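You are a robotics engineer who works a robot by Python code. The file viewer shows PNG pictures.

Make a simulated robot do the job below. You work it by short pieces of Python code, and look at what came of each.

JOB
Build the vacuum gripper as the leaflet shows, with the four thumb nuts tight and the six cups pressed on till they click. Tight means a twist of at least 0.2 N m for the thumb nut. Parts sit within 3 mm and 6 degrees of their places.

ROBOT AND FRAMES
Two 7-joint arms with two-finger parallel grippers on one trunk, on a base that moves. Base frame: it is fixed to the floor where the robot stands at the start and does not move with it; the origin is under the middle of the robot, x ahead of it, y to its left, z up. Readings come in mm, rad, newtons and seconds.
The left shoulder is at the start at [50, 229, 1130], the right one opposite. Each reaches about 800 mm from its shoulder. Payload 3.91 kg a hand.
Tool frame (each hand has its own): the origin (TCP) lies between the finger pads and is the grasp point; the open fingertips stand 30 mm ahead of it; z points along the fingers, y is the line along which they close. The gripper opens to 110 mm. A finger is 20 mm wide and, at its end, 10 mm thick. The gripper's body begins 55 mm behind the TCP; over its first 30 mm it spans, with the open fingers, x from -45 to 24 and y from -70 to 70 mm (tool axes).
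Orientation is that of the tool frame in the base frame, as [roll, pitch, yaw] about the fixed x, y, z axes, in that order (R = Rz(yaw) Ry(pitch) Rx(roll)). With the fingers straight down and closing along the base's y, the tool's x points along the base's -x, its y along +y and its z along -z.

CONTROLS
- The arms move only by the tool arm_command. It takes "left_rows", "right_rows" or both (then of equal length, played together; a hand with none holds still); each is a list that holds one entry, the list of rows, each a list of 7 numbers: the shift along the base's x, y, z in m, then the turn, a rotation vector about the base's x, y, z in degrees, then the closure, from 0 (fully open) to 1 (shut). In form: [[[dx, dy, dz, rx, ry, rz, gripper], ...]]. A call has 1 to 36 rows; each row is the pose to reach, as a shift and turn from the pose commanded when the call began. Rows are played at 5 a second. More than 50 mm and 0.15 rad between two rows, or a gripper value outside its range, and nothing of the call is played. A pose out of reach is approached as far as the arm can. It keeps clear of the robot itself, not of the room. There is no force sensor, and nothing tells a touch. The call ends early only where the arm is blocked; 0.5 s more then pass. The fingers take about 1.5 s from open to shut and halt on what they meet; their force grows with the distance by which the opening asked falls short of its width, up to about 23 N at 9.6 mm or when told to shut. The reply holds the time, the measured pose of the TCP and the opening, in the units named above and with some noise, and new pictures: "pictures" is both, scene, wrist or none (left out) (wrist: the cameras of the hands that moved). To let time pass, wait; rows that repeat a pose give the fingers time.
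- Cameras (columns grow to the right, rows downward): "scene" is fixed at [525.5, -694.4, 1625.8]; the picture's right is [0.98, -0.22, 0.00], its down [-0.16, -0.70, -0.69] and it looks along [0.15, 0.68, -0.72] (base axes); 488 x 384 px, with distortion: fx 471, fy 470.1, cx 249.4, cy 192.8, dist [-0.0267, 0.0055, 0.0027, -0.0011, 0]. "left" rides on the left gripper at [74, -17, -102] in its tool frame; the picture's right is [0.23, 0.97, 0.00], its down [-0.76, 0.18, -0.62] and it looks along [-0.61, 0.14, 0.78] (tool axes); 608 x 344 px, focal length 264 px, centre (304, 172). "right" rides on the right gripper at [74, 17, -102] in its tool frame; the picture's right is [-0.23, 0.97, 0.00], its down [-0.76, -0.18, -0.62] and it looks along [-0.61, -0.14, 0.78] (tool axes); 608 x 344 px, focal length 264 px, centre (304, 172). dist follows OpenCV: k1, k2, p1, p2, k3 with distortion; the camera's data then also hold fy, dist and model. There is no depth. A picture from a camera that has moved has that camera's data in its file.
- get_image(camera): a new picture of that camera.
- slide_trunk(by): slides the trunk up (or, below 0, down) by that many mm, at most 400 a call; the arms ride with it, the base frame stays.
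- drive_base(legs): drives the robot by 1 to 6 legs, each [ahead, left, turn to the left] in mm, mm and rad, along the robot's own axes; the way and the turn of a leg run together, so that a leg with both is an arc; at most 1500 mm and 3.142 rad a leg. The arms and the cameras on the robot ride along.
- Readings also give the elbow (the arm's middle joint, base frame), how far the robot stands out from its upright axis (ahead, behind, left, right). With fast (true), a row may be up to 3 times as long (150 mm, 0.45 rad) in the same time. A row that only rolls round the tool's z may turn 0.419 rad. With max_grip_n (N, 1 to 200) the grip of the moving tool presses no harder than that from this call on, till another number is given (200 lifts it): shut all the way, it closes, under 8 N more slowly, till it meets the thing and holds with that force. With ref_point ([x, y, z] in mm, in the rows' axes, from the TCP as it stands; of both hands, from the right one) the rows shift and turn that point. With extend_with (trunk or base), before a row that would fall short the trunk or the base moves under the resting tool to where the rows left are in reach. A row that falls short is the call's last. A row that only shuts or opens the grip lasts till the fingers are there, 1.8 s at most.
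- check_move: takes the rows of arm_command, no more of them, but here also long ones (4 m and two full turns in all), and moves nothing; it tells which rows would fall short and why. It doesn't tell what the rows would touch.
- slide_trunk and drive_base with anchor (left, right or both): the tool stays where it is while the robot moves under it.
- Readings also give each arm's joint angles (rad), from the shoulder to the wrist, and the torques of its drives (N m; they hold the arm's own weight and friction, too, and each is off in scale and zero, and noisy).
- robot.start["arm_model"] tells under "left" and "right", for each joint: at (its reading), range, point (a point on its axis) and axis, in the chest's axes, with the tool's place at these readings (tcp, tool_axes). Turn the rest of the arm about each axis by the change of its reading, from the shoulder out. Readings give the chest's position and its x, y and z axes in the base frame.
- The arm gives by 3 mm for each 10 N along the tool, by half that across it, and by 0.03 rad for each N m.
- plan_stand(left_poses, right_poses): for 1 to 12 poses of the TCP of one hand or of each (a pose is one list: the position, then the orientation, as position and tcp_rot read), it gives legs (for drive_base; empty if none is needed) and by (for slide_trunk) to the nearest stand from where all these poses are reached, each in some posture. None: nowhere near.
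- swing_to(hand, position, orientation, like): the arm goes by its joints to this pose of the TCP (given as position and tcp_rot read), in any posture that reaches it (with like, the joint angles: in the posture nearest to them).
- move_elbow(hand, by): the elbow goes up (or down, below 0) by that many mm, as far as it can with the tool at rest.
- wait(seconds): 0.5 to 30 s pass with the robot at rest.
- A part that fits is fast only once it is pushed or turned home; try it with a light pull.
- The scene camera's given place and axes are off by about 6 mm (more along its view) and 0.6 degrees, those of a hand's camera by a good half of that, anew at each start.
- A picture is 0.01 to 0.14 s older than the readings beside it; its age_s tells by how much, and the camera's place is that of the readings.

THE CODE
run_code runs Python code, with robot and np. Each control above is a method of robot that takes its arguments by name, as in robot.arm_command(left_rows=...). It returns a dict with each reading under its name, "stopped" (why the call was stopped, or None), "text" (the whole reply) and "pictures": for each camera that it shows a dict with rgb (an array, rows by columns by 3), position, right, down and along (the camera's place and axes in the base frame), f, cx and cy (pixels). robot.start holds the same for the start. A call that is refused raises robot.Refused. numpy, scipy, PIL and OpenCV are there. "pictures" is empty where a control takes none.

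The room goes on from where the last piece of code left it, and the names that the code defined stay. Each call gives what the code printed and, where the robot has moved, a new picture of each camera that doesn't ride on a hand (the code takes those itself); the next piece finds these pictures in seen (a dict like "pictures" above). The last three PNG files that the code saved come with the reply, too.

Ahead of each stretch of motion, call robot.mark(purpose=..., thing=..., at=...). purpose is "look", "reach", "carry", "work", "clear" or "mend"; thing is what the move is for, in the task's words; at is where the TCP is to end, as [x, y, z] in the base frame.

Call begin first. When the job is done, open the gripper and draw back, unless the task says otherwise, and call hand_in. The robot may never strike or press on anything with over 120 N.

Request:
begin()

```text
The code runs in /workdir/runs/start0.
t: 0.0
left_position: [417.9, 271.8, 1096.3]
left_tcp_rot: [-3.142, 0.001, -3.141]
left_width: 110.0
left_joint angles: [1.662, 0.97, -1.173, 1.836, 1.759, -2.011, 0.92]
left_joint torques: [11.87, -0.36, 5.48, 0.18, -0.03, 0.24, -0.14]
left_elbow: [236.6, 473.1, 1152.3]
right_position: [402.9, -111.5, 1198.5]
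right_tcp_rot: [-3.14, 0.0, 3.14]
right_width: 110.0
right_joint angles: [2.154, 0.52, -1.501, 1.606, -1.031, 1.89, -1.946]
right_joint torques: [11.75, -1.17, 5.81, -2.15, 0.03, -0.04, -0.04]
right_elbow: [281.1, -365.6, 1284.6]
trunk travel left (down, up): [-350.0, 153.0]
robot x, y, heading: [-1.2, -0.5, -0.004]
stands out: [466.0, 295.0, 544.0, 428.0]
chest position: [-1.3, -1.4, 1130.5]
chest axes: [[1.0, 0.0, 0.0], [0.0, 1.0, 0.0], [0.0, 0.0, 1.0]]
at 0 s; pictures: scene
```

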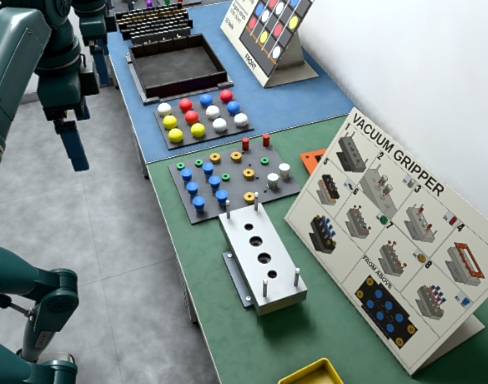

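```python
from PIL import Image
import cv2, json
print(robot.start.keys())
print(robot.start['arm_model'])
def save(p,name,scale=1,crop=None):
    im=Image.fromarray(p['rgb'])
    if crop: im=im.crop(crop)
    if scale!=1: im=im.resize((int(im.width*scale),int(im.height*scale)),Image.LANCZOS)
    im.save(name)
P={}
for c in ['scene','left','right']:
    r=robot.get_image(camera=c)
    P[c]=r['pictures'][c]
    print(c,{k:v for k,v in P[c].items() if k!='rgb'})
save(P['scene'],'s.png',3);save(P['left'],'l.png',2);save(P['right'],'r.png',2)
```

```text
dict_keys(['stopped', 'text', 't', 'left_position', 'left_tcp_rot', 'left_width', 'left_joint angles', 'left_joint torques', 'left_elbow', 'right_position', 'right_tcp_rot', 'right_width', 'right_joint angles', 'right_joint torques', 'right_elbow', 'trunk travel left (down, up)', 'robot x, y, heading', 'stands out', 'chest position', 'chest axes', 'pictures', 'arm_model'])
{'left': {'at': [1.66138, 0.9704, -1.17269, 1.83678, 1.75912, -2.0101, 0.91979], 'range': [[-1.15192, 2.96706], [-0.40143, 2.56563], [-2.56563, 2.56563], [0.03491, 2.51327], [-2.86234, 2.86234], [-2.00713, 2.00713], [-3.00197, 3.00197]], 'point': [[50.0, 164.6, 0.0], [50.0, 229.0, 0.0], [102.3, 305.7, 4.8], [238.9, 474.4, 25.0], [306.2, 418.5, 69.2], [418.2, 271.7, 156.0], [418.2, 271.7, 101.0]], 'axis': [[0.0, -1.0, 0.0], [-0.0905, 0.0, 0.9959], [-0.5627, -0.8251, -0.0511], [0.402, -0.2191, -0.889], [-0.549, 0.7194, -0.4255], [-0.7951, -0.6065, 0.0004], [0.0002, 0.0005, 1.0]], 'slides': [False, False, False, False, False, False, False], 'tcp': [418.2, 271.6, -34.0], 'tool_axes': [[-1.0, -0.0006, 0.0002], [-0.0006, 1.0, -0.0005], [-0.0002, -0.0005, -1.0]]}, 'right': {'at': [2.15304, 0.52011, -1.50063, 1.60605, -1.03062, 1.88984, -1.94674], 'range': [[-1.15192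, 2.96706], [-0.40143, 2.56563], [-2.56563, 2.56563], [0.03491, 2.51327], [-2.86234, 2.86234], [-2.00713, 2.00713], [-3.00197, 3.00197]], 'point': [[50.0, -164.6, 0.0], [50.0, -229.0, 0.0], [117.4, -275.2, 44.4], [282.2, -365.8, 154.5], [330.5, -290.4, 194.5], [401.9, -110.3, 258.6], [401.9, -110.3, 203.6]], 'axis': [[0.0, -1.0, 0.0], [0.5498, 0.0, -0.8353], [0.7248, -0.497, 0.4771], [-0.5776, -0.0609, 0.814], [0.3498, 0.8825, 0.3142], [-0.9296, 0.3686, -0.0003], [0.0005, 0.0004, -1.0]], 'slides': [False, False, False, False, False, False, False], 'tcp': [402.0, -110.3, 68.6], 'tool_axes': [[-1.0, 0.0016, -0.0005], [0.0016, 1.0, 0.0004], [0.0005, 0.0004, -1.0]]}}
scene {'position': array([ 525.5, -694.4, 1625.8]), 'right': array([ 0.976 , -0.2178,  0.    ]), 'down': array([-0.1572, -0.7044, -0.6922]), 'along': array([ 0.1508,  0.6755, -0.7217]), 'f': 471.0, 'cx': 249.4, 'cy': 192.8, 'fy': 470.1, 'dist': array([-0.0267,  0.0055,  0.0027, -0.0011,  0.    ]), 'model': 'radial', 'age_s': 0.049}
left {'position': array([ 345.2,  254.2, 1198.1]), 'right': array([-0.2276,  0.9737, -0.002 ]), 'down': array([0.7614, 0.1793, 0.623 ]), 'along': array([ 0.6071,  0.1403, -0.7822]), 'f': 263.6, 'cx': 304.0, 'cy': 172.0, 'age_s': 0.02}
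right {'position': array([ 328.5,  -94.4, 1299.3]), 'right': array([0.2284, 0.9736, 0.0011]), 'down': array([ 0.7607, -0.1791,  0.6239]), 'along': array([ 0.6076, -0.1417, -0.7815]), 'f': 263.6, 'cx': 304.0, 'cy': 172.0, 'age_s': 0.055}
at 0 s; pictures: s.png, l.png, r.png
```

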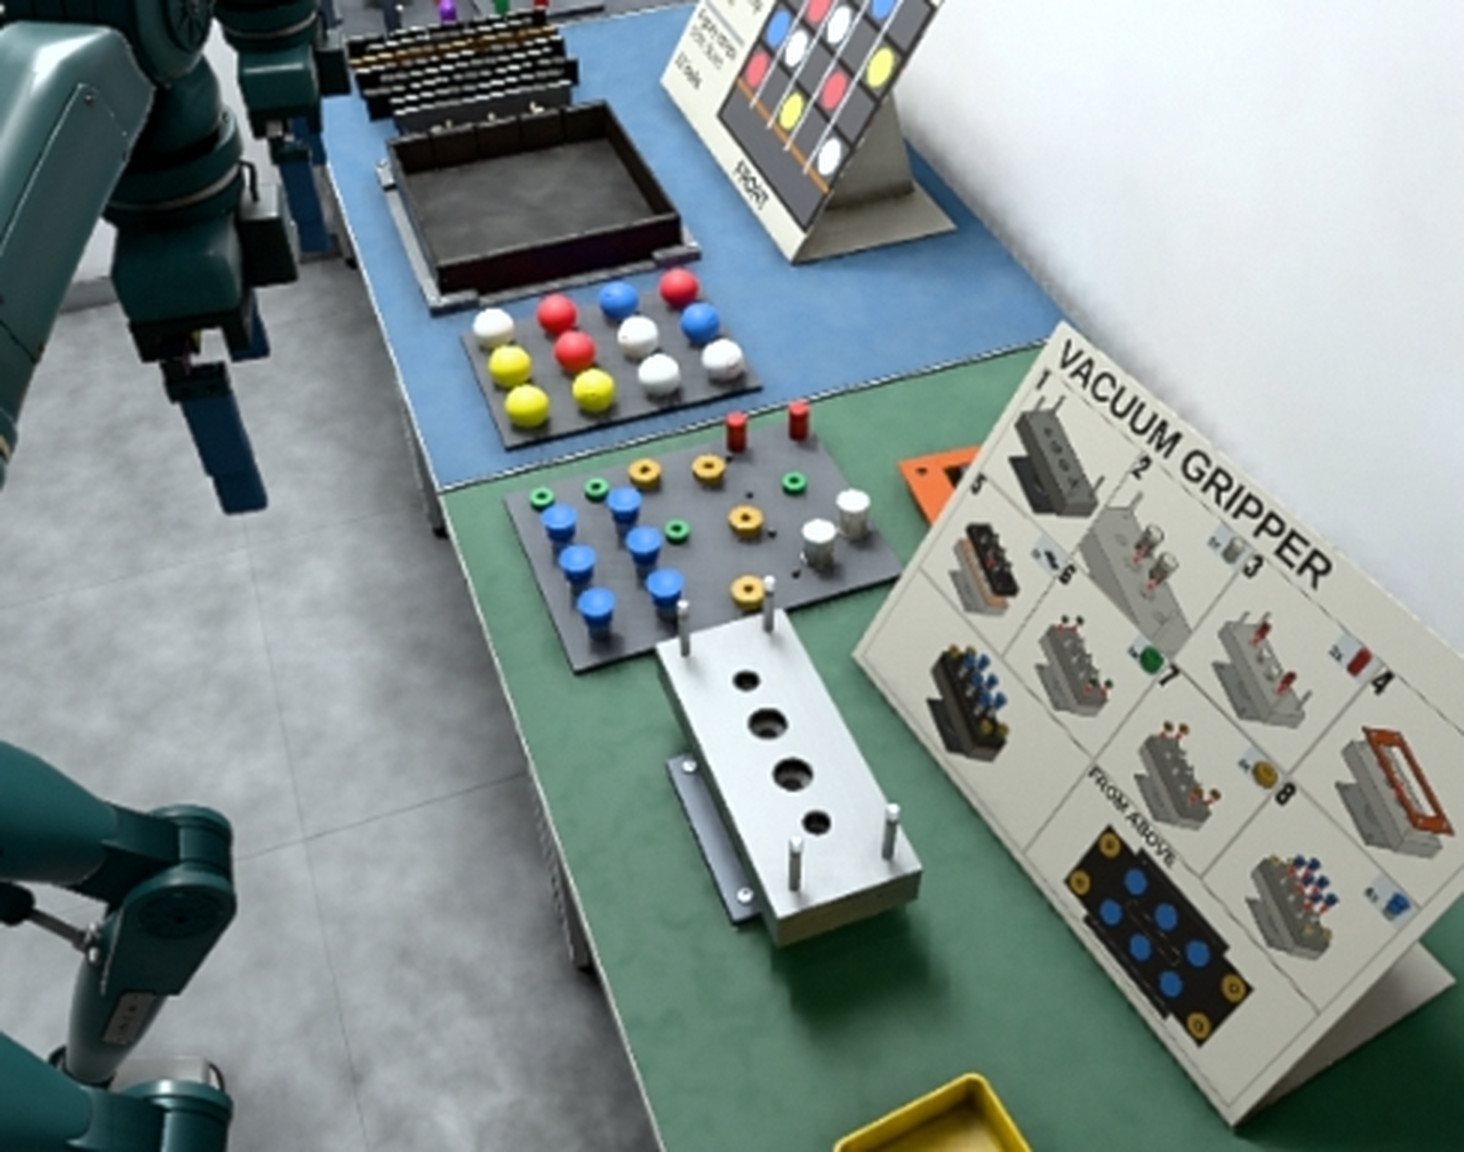

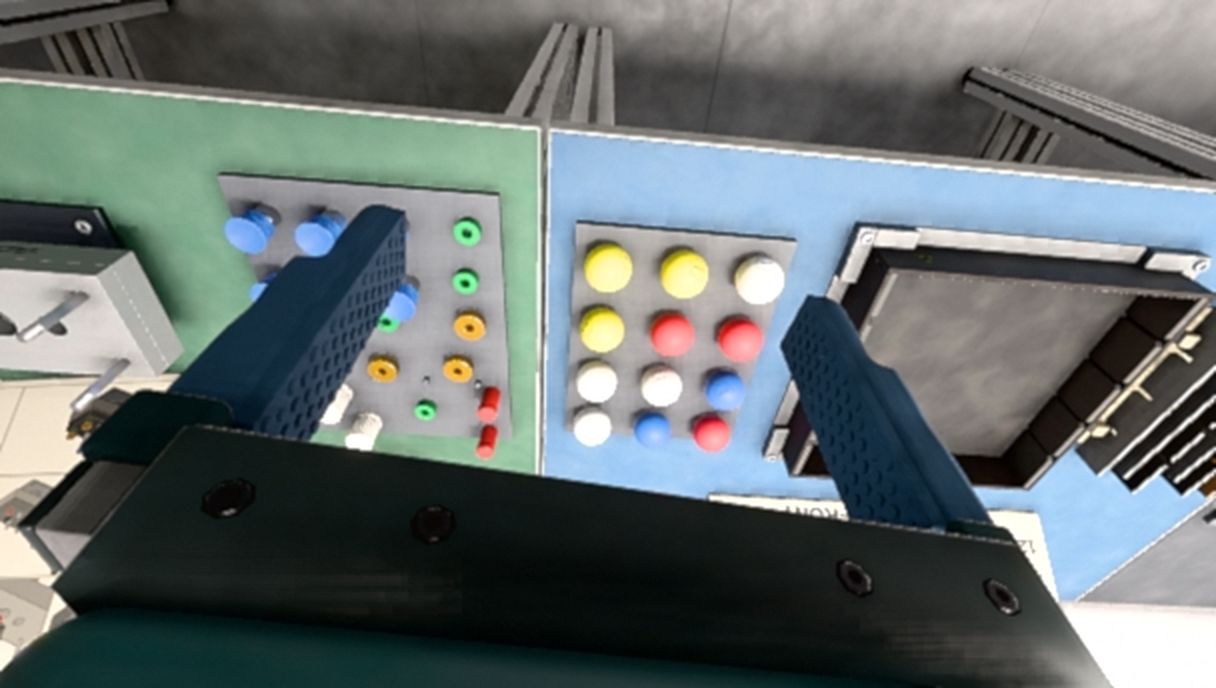

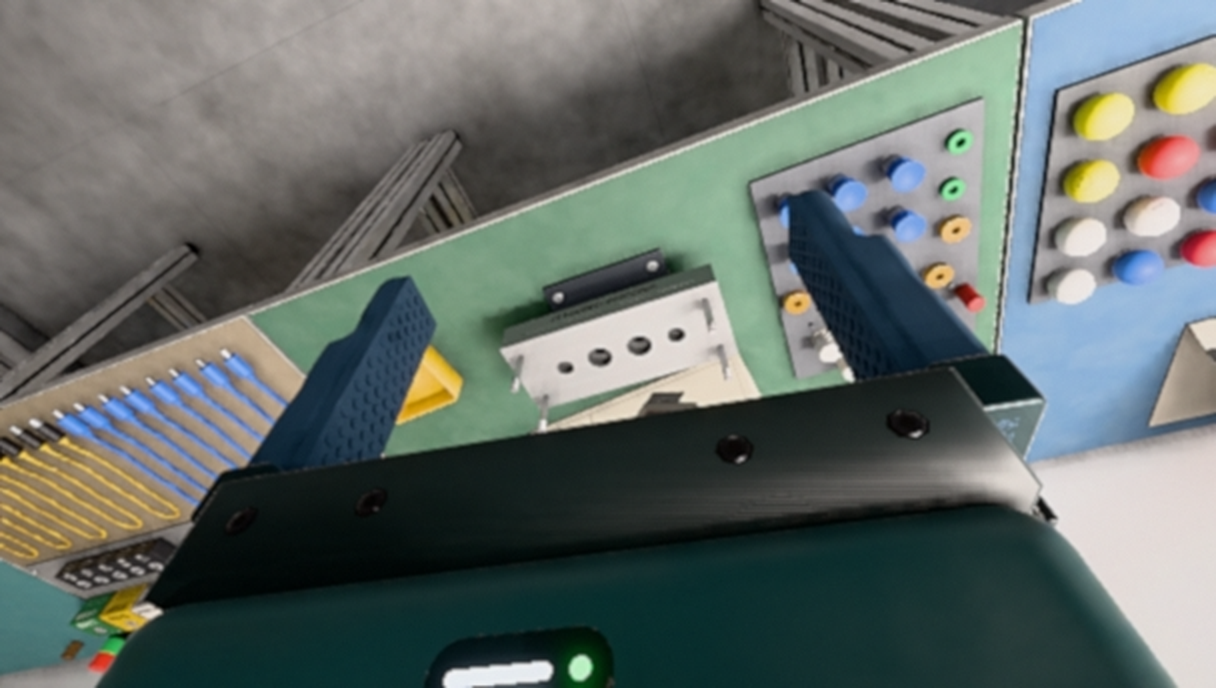

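```python
def avg(cam,n=8):
    ims=[];
    for i in range(n):
        p=robot.get_image(camera=cam)['pictures'][cam]; ims.append(p['rgb'].astype(np.float32))
    p=dict(p); p['rgb']=np.clip(np.mean(ims,0)+.5,0,255).astype(np.uint8); return p
S0=avg('scene',12); L0=avg('left',6); R0=avg('right',6)
save(S0,'s.png',6,(280,100,488,384))
src=np.float32([[353.5,107],[520,245],[412,375],[284,219]])
save(S0,'s2.png',7,(160,120,345,250))
```

```text
at 0 s; pictures: s.png, s2.png
```

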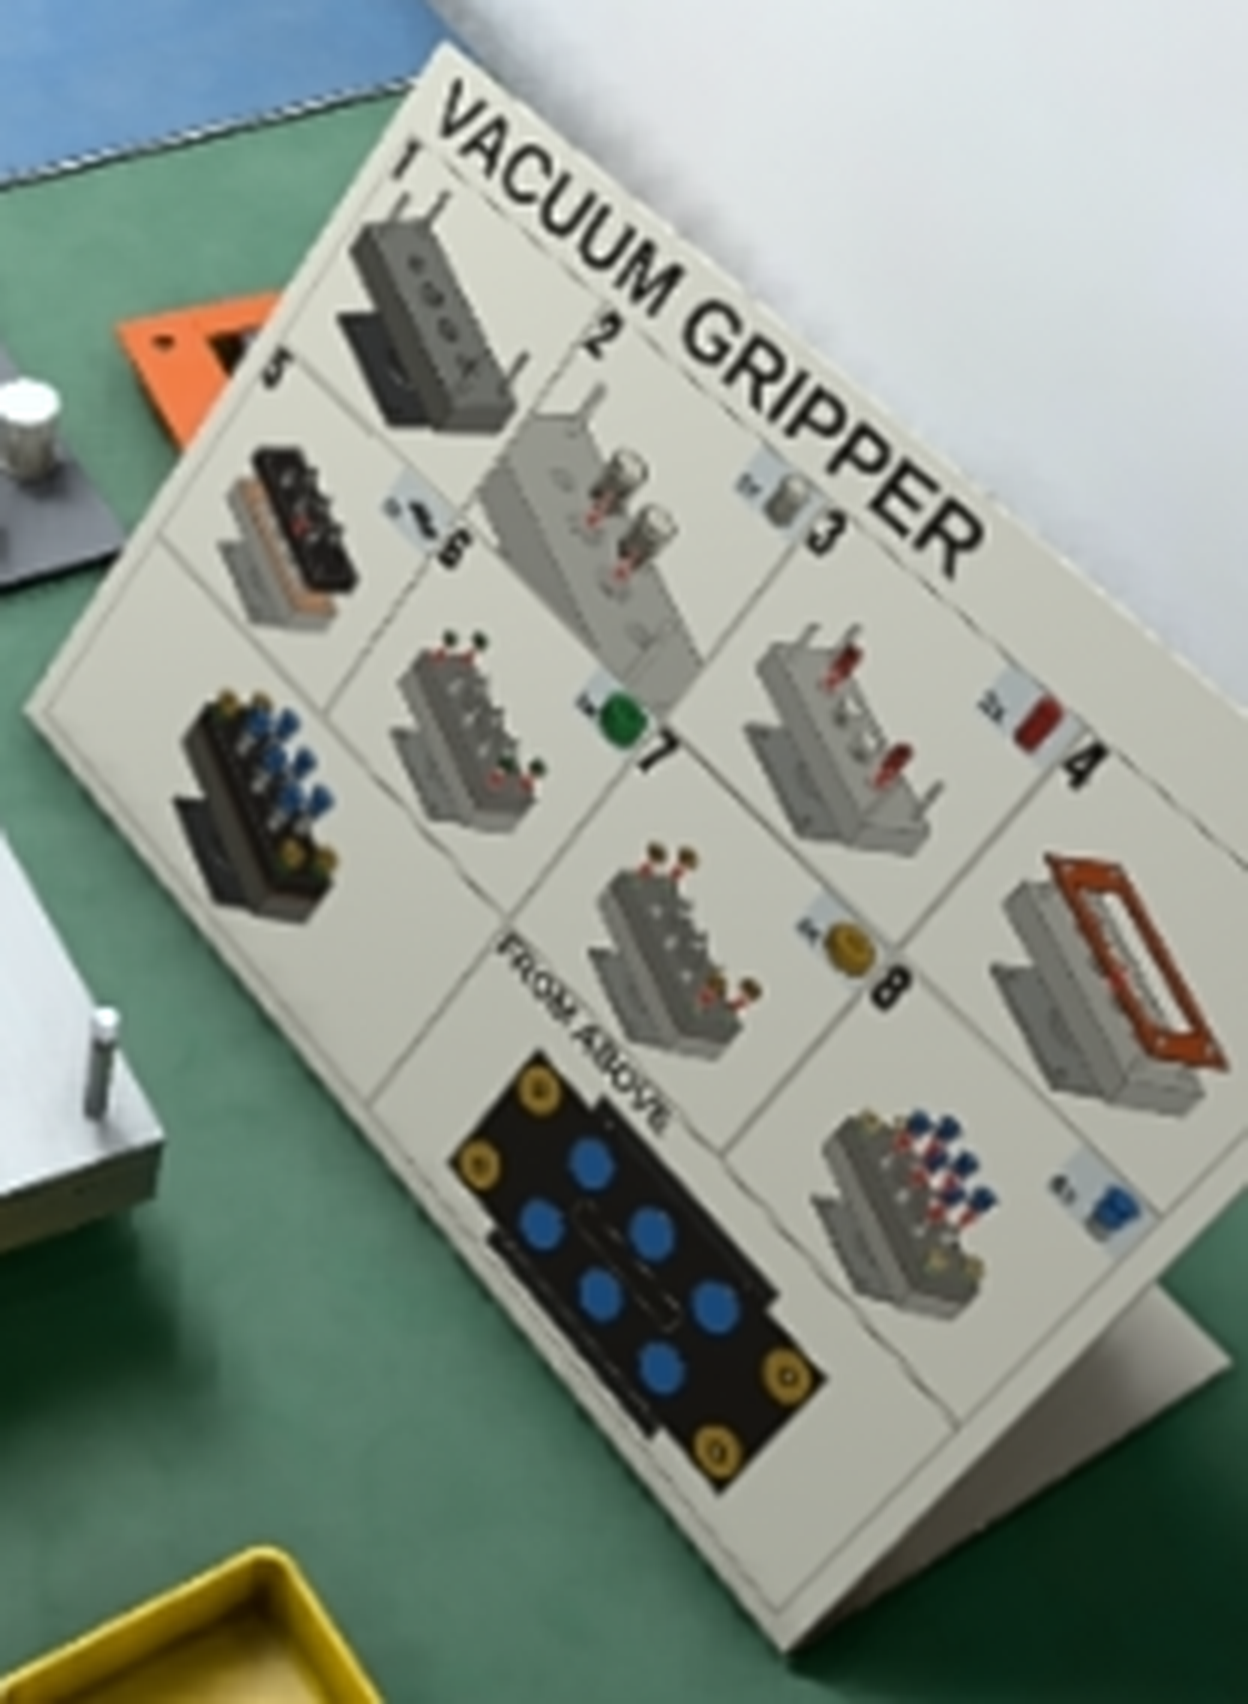

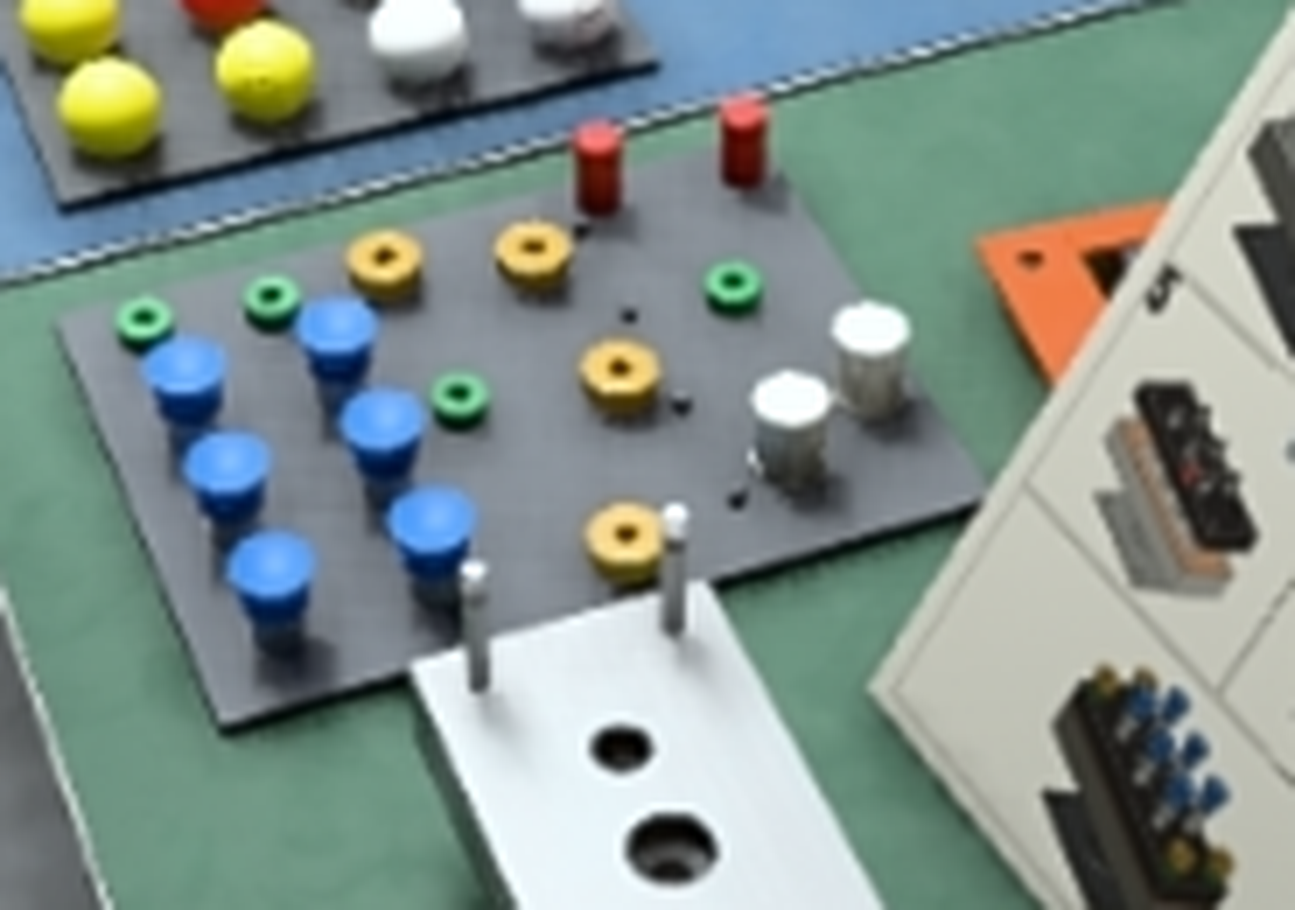

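```python
from scipy.spatial.transform import Rotation as Rot
def ray(p,u,v):
    if 'dist' in p:
        K=np.array([[p['f'],0,p['cx']],[0,p['fy'],p['cy']],[0,0,1.]])
        x,y=cv2.undistortPoints(np.array([[[u,v]]],float),K,np.array(p['dist'],float))[0,0]
    else: x=(u-p['cx'])/p['f']; y=(v-p['cy'])/p['f']
    d=np.array(p['along'])+x*np.array(p['right'])+y*np.array(p['down'])
    return np.array(p['position'],float),d/np.linalg.norm(d)
def onz(p,u,v,z):
    o,d=ray(p,u,v); return o+d*(z-o[2])/d[2]
def proj(p,X):
    X=np.asarray(X,float); d=X-np.array(p['position'])
    c=np.stack([d@np.array(p['right']),d@np.array(p['down']),d@np.array(p['along'])],-1)
    x=c[...,0]/c[...,2]; y=c[...,1]/c[...,2]
    if 'dist' in p:
        k1,k2,p1,p2,k3=p['dist']; r2=x*x+y*y; g=1+k1*r2+k2*r2*r2+k3*r2**3
        x,y=x*g+2*p1*x*y+p2*(r2+2*x*x), y*g+p1*(r2+2*y*y)+2*p2*x*y
        return np.stack([p['f']*x+p['cx'],p['fy']*y+p['cy']],-1)
    return np.stack([p['f']*x+p['cx'],p['f']*y+p['cy']],-1)
def tri(obs):
    A=np.zeros((3,3));b=np.zeros(3)
    for p,u,v in obs:
        o,d=ray(p,u,v); M=np.eye(3)-np.outer(d,d); A+=M; b+=M@o
    X=np.linalg.solve(A,b)
    return X,[np.round(proj(p,X)-[u,v],1) for p,u,v in obs]
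np.set_printoptions(precision=1,suppress=True,linewidth=150)
print('green1',tri([(S0,180.6,165.7),(L0,233.5,116),(R0,479.5,71)]))
print('green2',tri([(S0,198.7,162.7),(L0,232.7,140.7),(R0,476,94)]))
print('nut',tri([(S0,215,157),(L0,234.5,163),(R0,477.5,115)]))
print('nut',tri([(S0,236.3,155.5),(L0,228.7,184.5),(R0,469.5,137.5)]))
print('tray corner',tri([(S0,168,166),(L0,249.5,96.5),(R0,491.5,49)]))
print('tray corner',tri([(S0,191.5,223),(L0,109.5,87),(R0,375,92)]))
print('hole',tri([(S0,248.7,226.7),(R0,338,167)]))
print('hole',tri([(S0,255.7,241),(R0,319.5,172.5)]))
print('hole',tri([(S0,264.3,258),(R0,299.5,178.5)]))
print('hole',tri([(S0,272.3,274),(R0,283,184)]))
print('stud',tri([(S0,227.7,201.5),(L0,14,167.5),(R0,356.5,163.5)]))
src=np.float32([[280+445/6,100+42/6],[280+787/6,100+1650/6],[280+25/6,100+710/6],[280+1160/6,100+1215/6]])
```

```text
green1 (array([549.9, 184.5, 820.3]), [array([1.8, 1.1]), array([-2.6, -3.2]), array([ 5.2, -0.3])])
green2 (array([595.2, 186.2, 820. ]), [array([1.6, 1. ]), array([-2.4, -3.2]), array([5. , 0.4])])
nut (array([638.1, 193. , 825.2]), [array([1.5, 0.9]), array([-2.3, -2.6]), array([4.7, 0.1])])
nut (array([690.9, 186.1, 825.3]), [array([1.2, 1.2]), array([-2. , -2.5]), array([4.5, 0.8])])
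tray corner (array([518.9, 204.5, 807.8]), [array([1.9, 0.9]), array([-2.4, -2.7]), array([ 5. , -1.1])])
tray corner (array([550.3,  -0.2, 811.7]), [array([1.5, 1.2]), array([-3.4, -2.8]), array([3.4, 0. ])])
hole (array([655.1, -99.4, 887.7]), [array([-0.8,  1.3]), array([1. , 1.2])])
hole (array([ 660.7, -137.8,  887.3]), [array([-0.9,  1.3]), array([1. , 1.2])])
hole (array([ 667.4, -180.8,  886.5]), [array([-1. ,  1.4]), array([1. , 1.2])])
hole (array([ 674. , -218.4,  885.7]), [array([-0.8,  1.1]), array([0.8, 0.9])])
stud (array([623.7, -62.3, 931.2]), [array([0.8, 1.3]), array([-3.3, -4.2]), array([3.5, 2.3])])
at 0 s; pictures: none, as the robot has not moved
```

```python
def ortho(p,z,x0,x1,y0,y1,s=2,grid=50,interp=cv2.INTER_CUBIC):
    # image: up = +x, left=+y
    xs=np.arange(x1,x0,-1/s); ys=np.arange(y1,y0,-1/s)
    X,Y=np.meshgrid(xs,ys,indexing='ij')
    Pt=np.stack([X,Y,np.full_like(X,z)],-1)
    uv=proj(p,Pt).astype(np.float32)
    im=cv2.remap(p['rgb'],uv[...,0],uv[...,1],interp)
    dep=(Pt-np.array(p['position']))@np.array(p['along'])
    im[dep<1]=0
    im=np.ascontiguousarray(im)
    if grid:
        for x in np.arange(np.ceil(x0/grid)*grid,x1,grid):
            r=int(round((x1-x)*s)); cv2.line(im,(0,r),(12,r),(255,255,0),1); cv2.putText(im,str(int(x)),(14,r+4),0,.45,(255,255,0),1)
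            for y in np.arange(np.ceil(y0/grid)*grid,y1,grid):
                cv2.drawMarker(im,(int(round((y1-y)*s)),r),(255,0,255),cv2.MARKER_CROSS,5,1)
        for y in np.arange(np.ceil(y0/grid)*grid,y1,grid):
            c=int(round((y1-y)*s)); cv2.line(im,(c,0),(c,12),(255,255,0),1); cv2.putText(im,str(int(y)),(c-14,26),0,.45,(255,255,0),1)
    return im
def sv(im,n): Image.fromarray(im).save(n)
sv(ortho(S0,808,400,1150,-650,350,1.4),'o.png')
for n,(u,v) in dict(bl=(284.2,218.5),br=(411.2,375),back=(485,326.8)).items(): print(n,onz(S0,u,v,808))
# leaflet rectification
a=onz(S0,284.2,218.5,808); b=onz(S0,411.2,375,808); e=(b-a)/np.linalg.norm(b-a); W=np.linalg.norm(b-a)
o,d=ray(S0,354.2,107); t=((a-o)@e)/(d@e); top=o+t*d; print('top',top,W,np.linalg.norm(top-a))
up=(top-a); H=np.linalg.norm(up); up/=H
s=4
U,V=np.meshgrid(np.arange(0,W,1/s),np.arange(H,0,-1/s))
uv=proj(S0,a+U[...,None]*e+V[...,None]*up).astype(np.float32)
sv(cv2.remap(S0['rgb'],uv[...,0],uv[...,1],cv2.INTER_CUBIC),'leaf.png')
```

```text
bl [756.3 -25.9 808. ]
br [ 878.  -425.2  808. ]
back [1057.3 -370.9  808. ]
top [ 900.2   18.  1065.4] 417.46138714668814 298.14982340812145
at 0 s; pictures: o.png, leaf.png
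```

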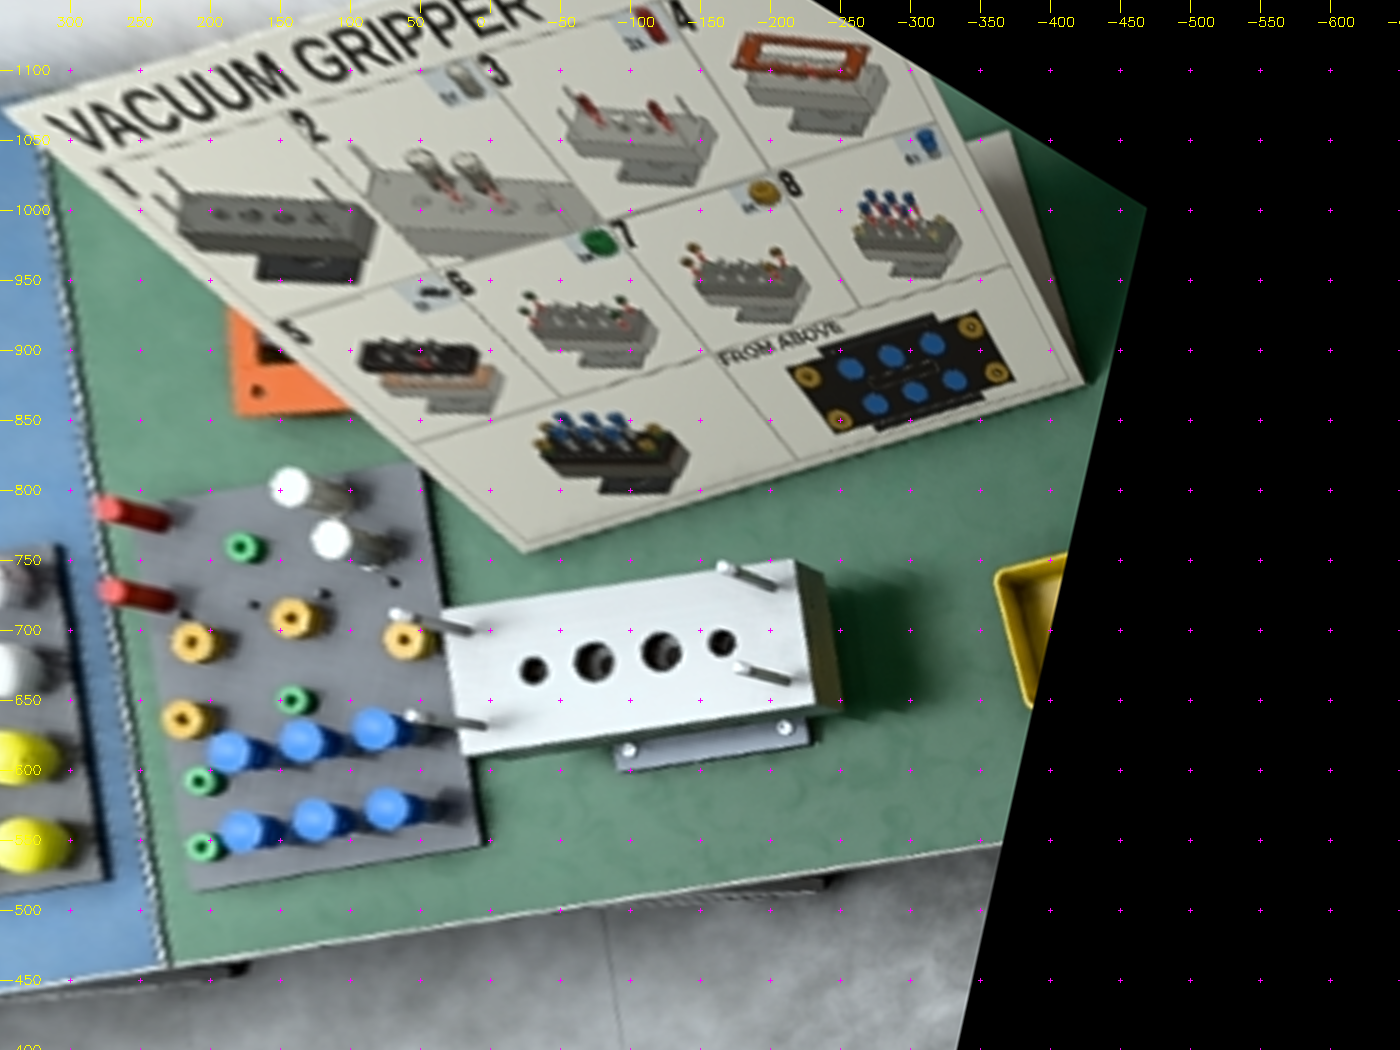

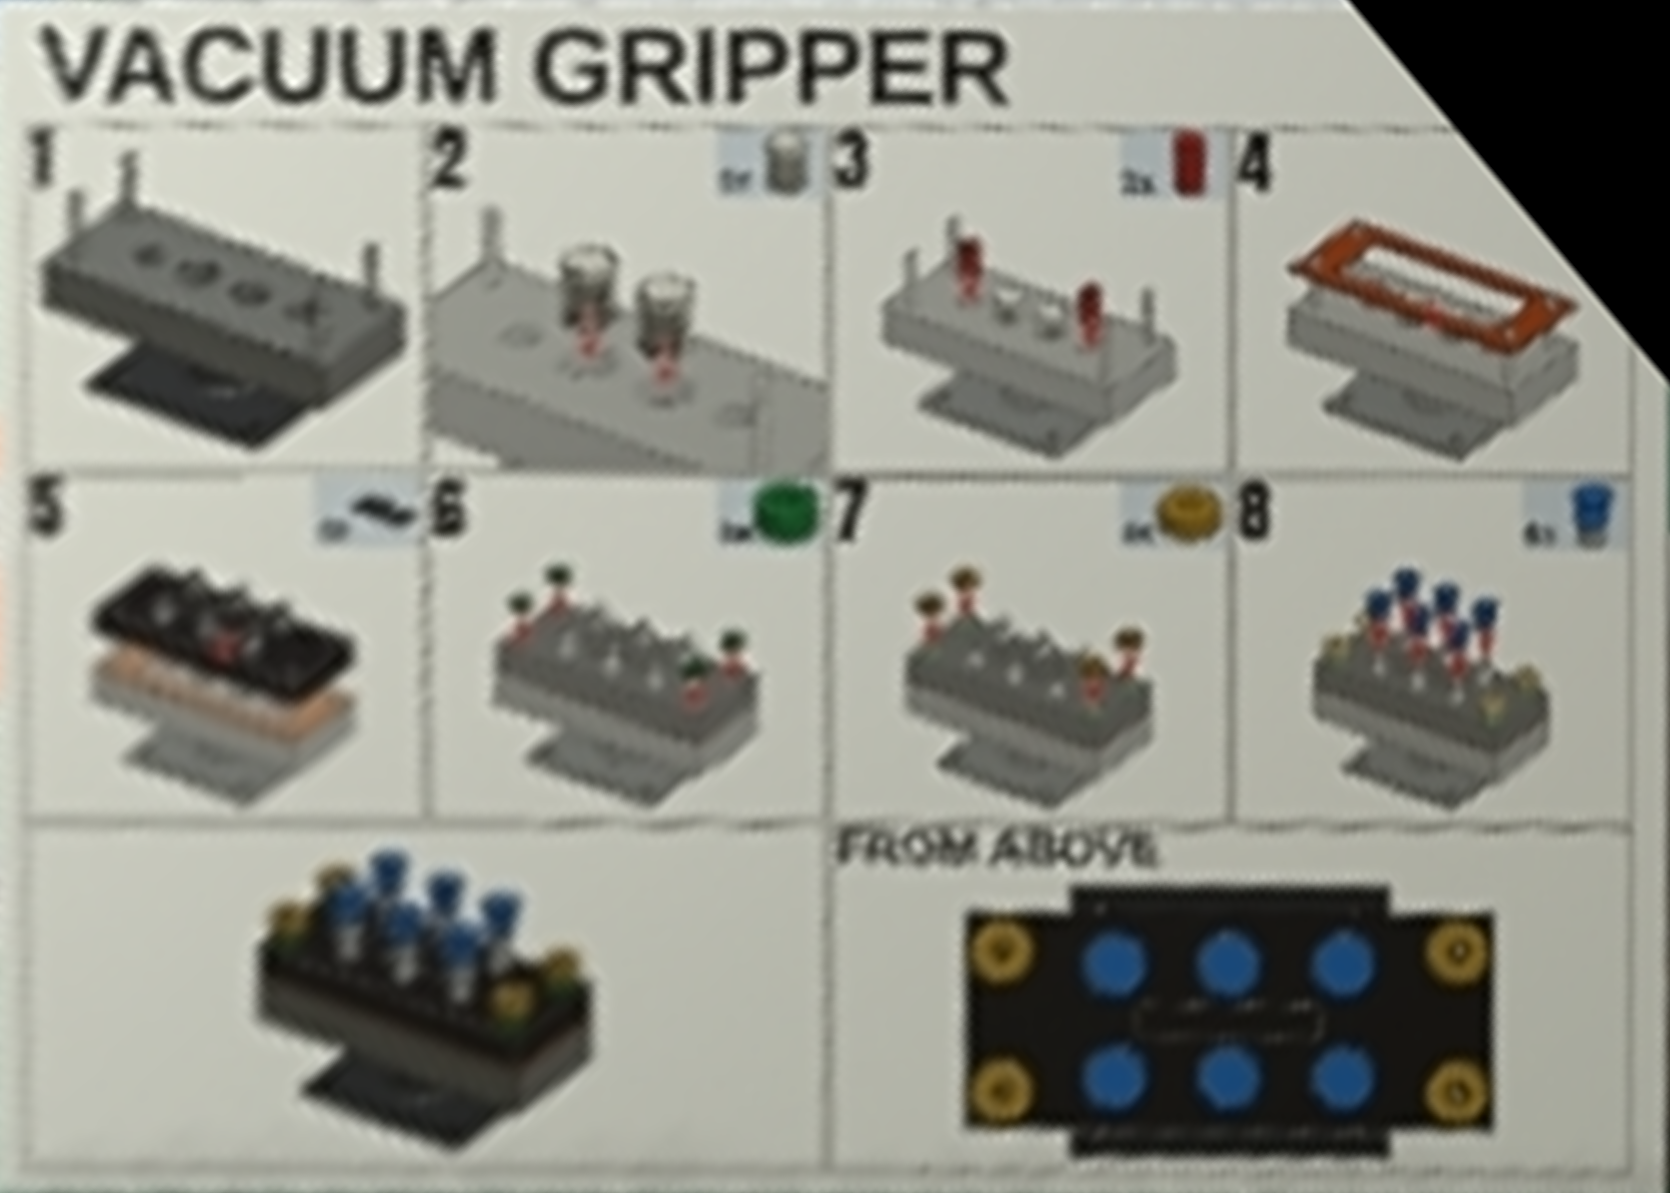

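```python
sv(ortho(R0,0,0,1300,-1200,800,.6,100),'o.png')
save(S0,'s.png',5,(0,200,240,384))
for y in (0,-50,-100):
    o,d=ray(S0,78,295); print('knee front',o+d*(y-o[1])/d[1])
    o,d=ray(S0,77,375); print('low front',o+d*(y-o[1])/d[1])
print('edge',onz(R0,124,158,808),onz(R0,511,9,808),onz(S0,146.5,164,808),onz(S0,220,383,808))
dn=[np.pi,0,np.pi+0.143]
poses=[[550,185,840]+dn,[760,80,840]+dn,[790,220,840]+dn,[645,-260,920]+dn,[700,-255,980]+dn]
print(robot.plan_stand(left_poses=poses)['text'])
print(robot.plan_stand(left_poses=poses+[[950,140,850]+dn])['text'])
```

```text
knee front [249.3   0.  619.2]
low front [138.2   0.  198.3]
knee front [269.2 -50.  691.7]
low front [166.1 -50.  301.1]
knee front [ 289.1 -100.   764.2]
low front [ 194.  -100.   403.8]
edge [ 576.3 -574.6  808. ] [461.8 214.6 808. ] [461.7 228.5 808. ] [ 546.9 -364.8  808. ]
legs: [[225.0, -150.0, 0.0], [0.0, 0.0, -0.262]]
by: 0.0
legs: [[300.0, -225.0, 0.0], [0.0, 0.0, -0.524]]
by: 0.0
at 0 s; pictures: scene, o.png, s.png
```

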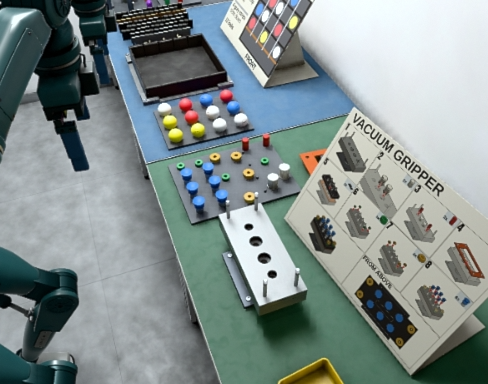

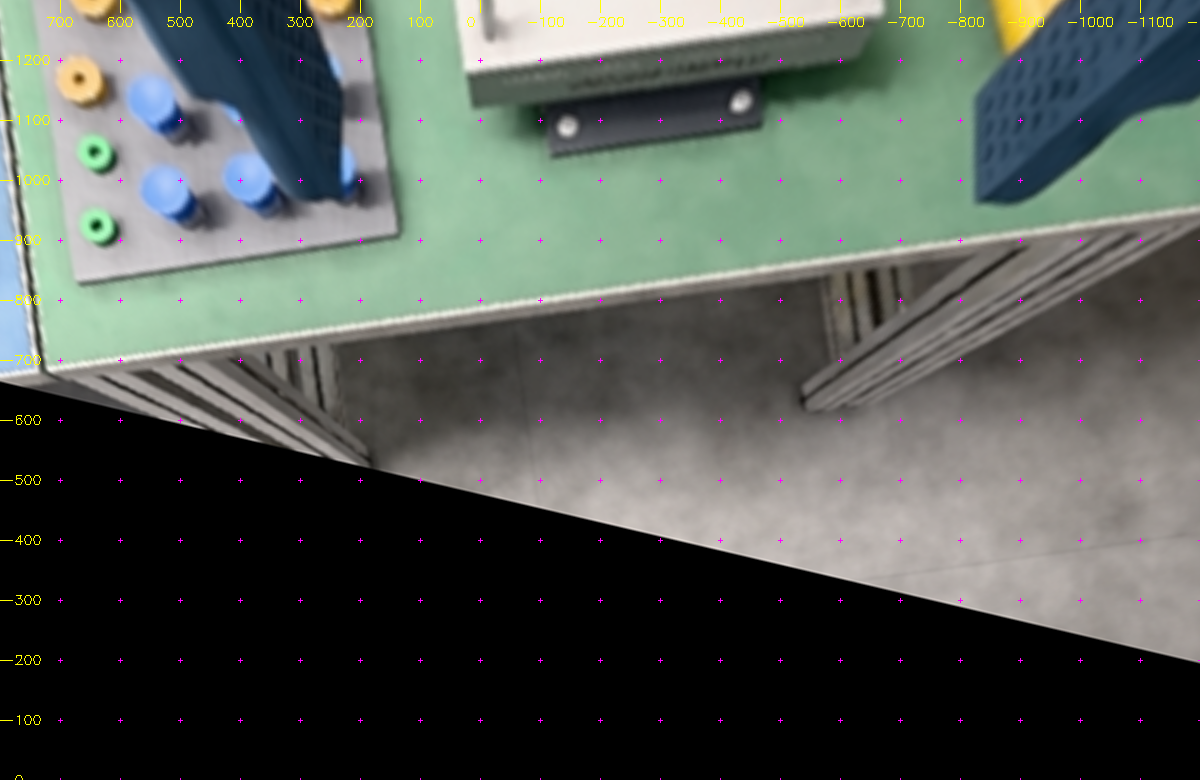

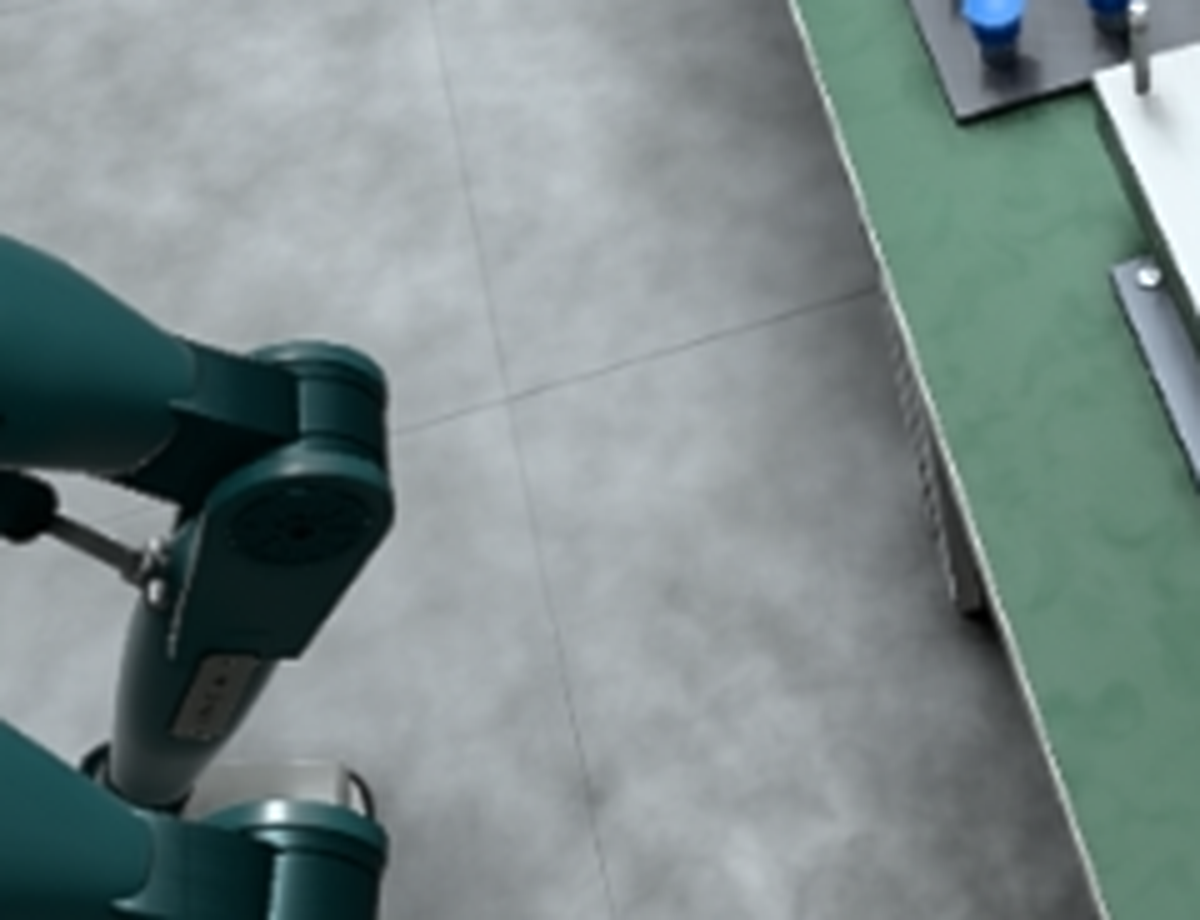

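```python
robot.mark(purpose='reach',thing='filter',at=[704,-6,1096])
r=robot.drive_base(legs=[[258,-165,-0.2]])
print(r['text'])
L1=avg('left',6); R1=avg('right',6); S1=avg('scene',4)
save(L1,'l.png',2.5); save(R1,'r.png',2.5)
```

```text
t: 2.2
left_position: [705.5, -9.5, 1096.6]
left_tcp_rot: [-3.141, 0.001, 2.936]
left_width: 110.0
left_joint angles: [1.662, 0.97, -1.173, 1.836, 1.759, -2.011, 0.92]
left_joint torques: [11.24, -0.47, 5.31, 0.73, -0.08, 0.3, -0.17]
left_elbow: [568.2, 222.9, 1153.6]
right_position: [612.7, -380.6, 1198.2]
right_tcp_rot: [3.141, -0.001, 2.934]
right_width: 110.0
right_joint angles: [2.154, 0.52, -1.501, 1.606, -1.03, 1.89, -1.946]
right_joint torques: [12.02, -1.06, 5.55, -2.0, -0.03, 0.0, 0.01]
right_elbow: [439.0, -603.9, 1284.5]
trunk travel left (down, up): [-350.0, 153.0]
robot x, y, heading: [241.6, -190.9, -0.207]
stands out: [466.0, 295.0, 545.0, 428.0]
chest position: [241.6, -190.2, 1129.7]
chest axes: [[0.9788, -0.2047, 0.0004], [0.2047, 0.9788, -0.0004], [-0.0003, 0.0004, 1.0]]
at 2 s; pictures: scene, l.png, r.png
```

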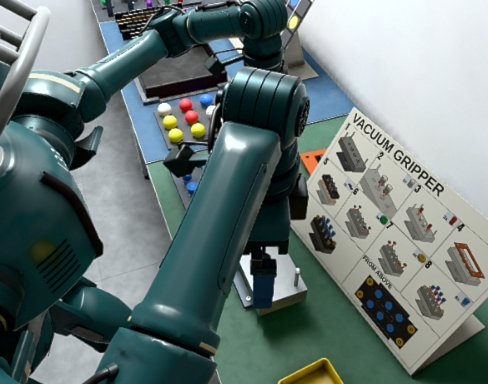

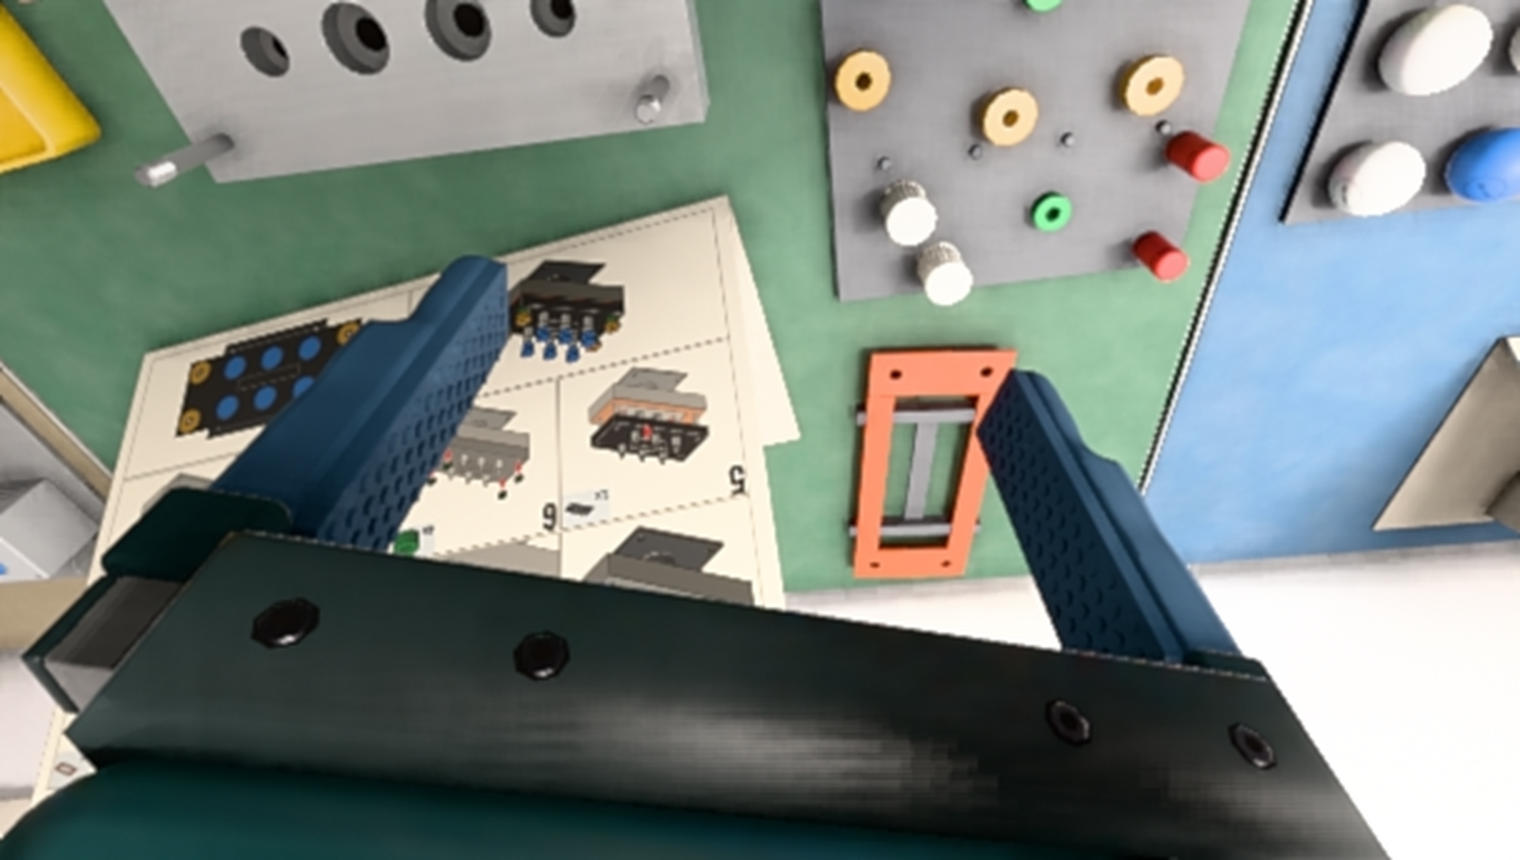

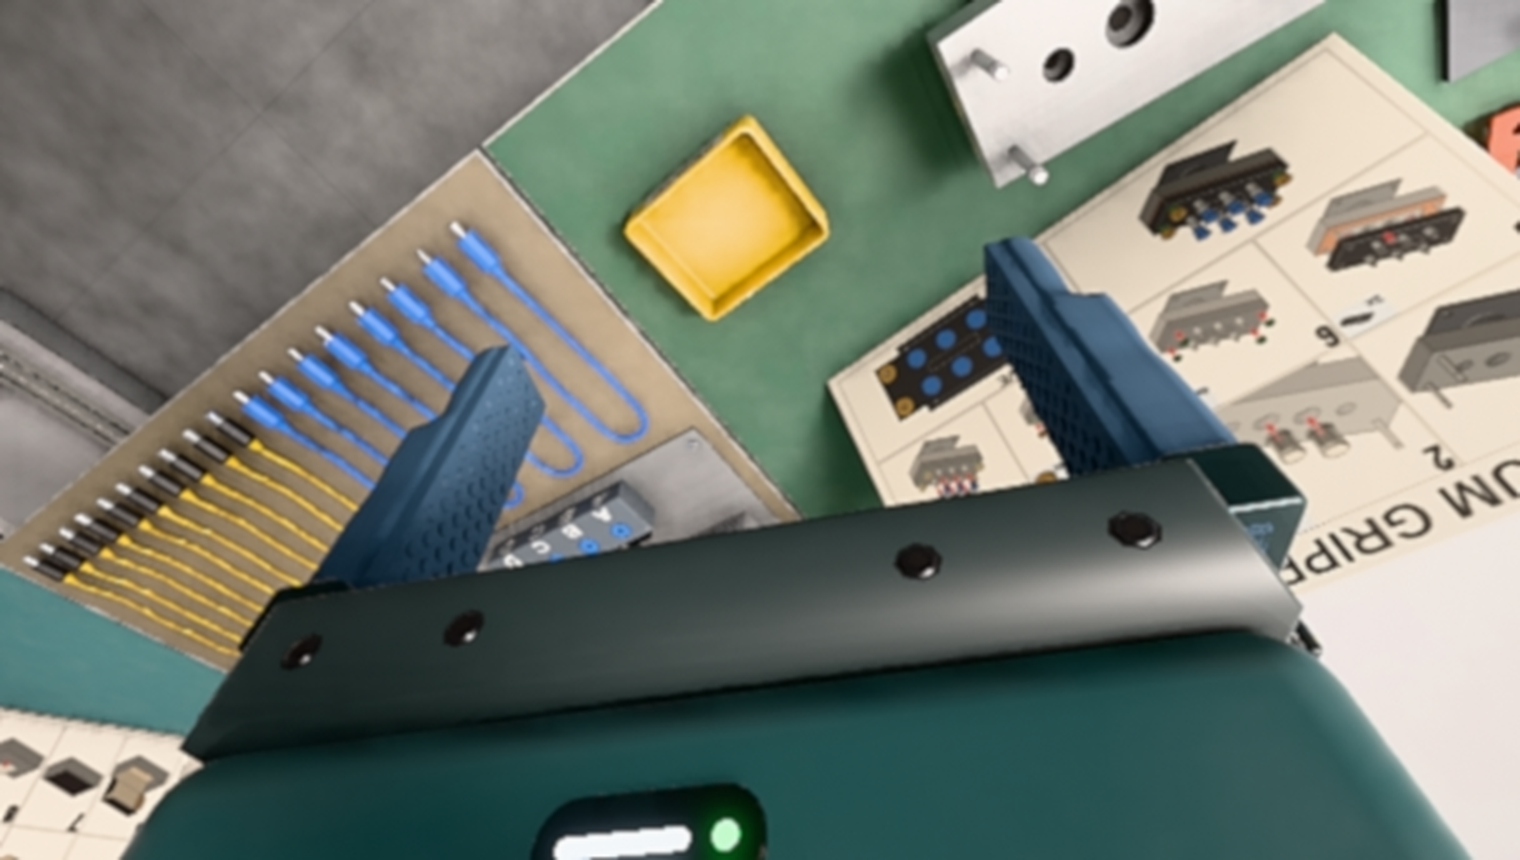

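```python
sv(ortho(L1,808,400,1300,-700,500,1.1),'o.png')
sv(ortho(R1,808,400,1300,-700,500,1.1),'o2.png')
save(S0,'s.png',6,(90,0,330,100))
```

```text
at 2 s; pictures: o.png, o2.png, s.png
```

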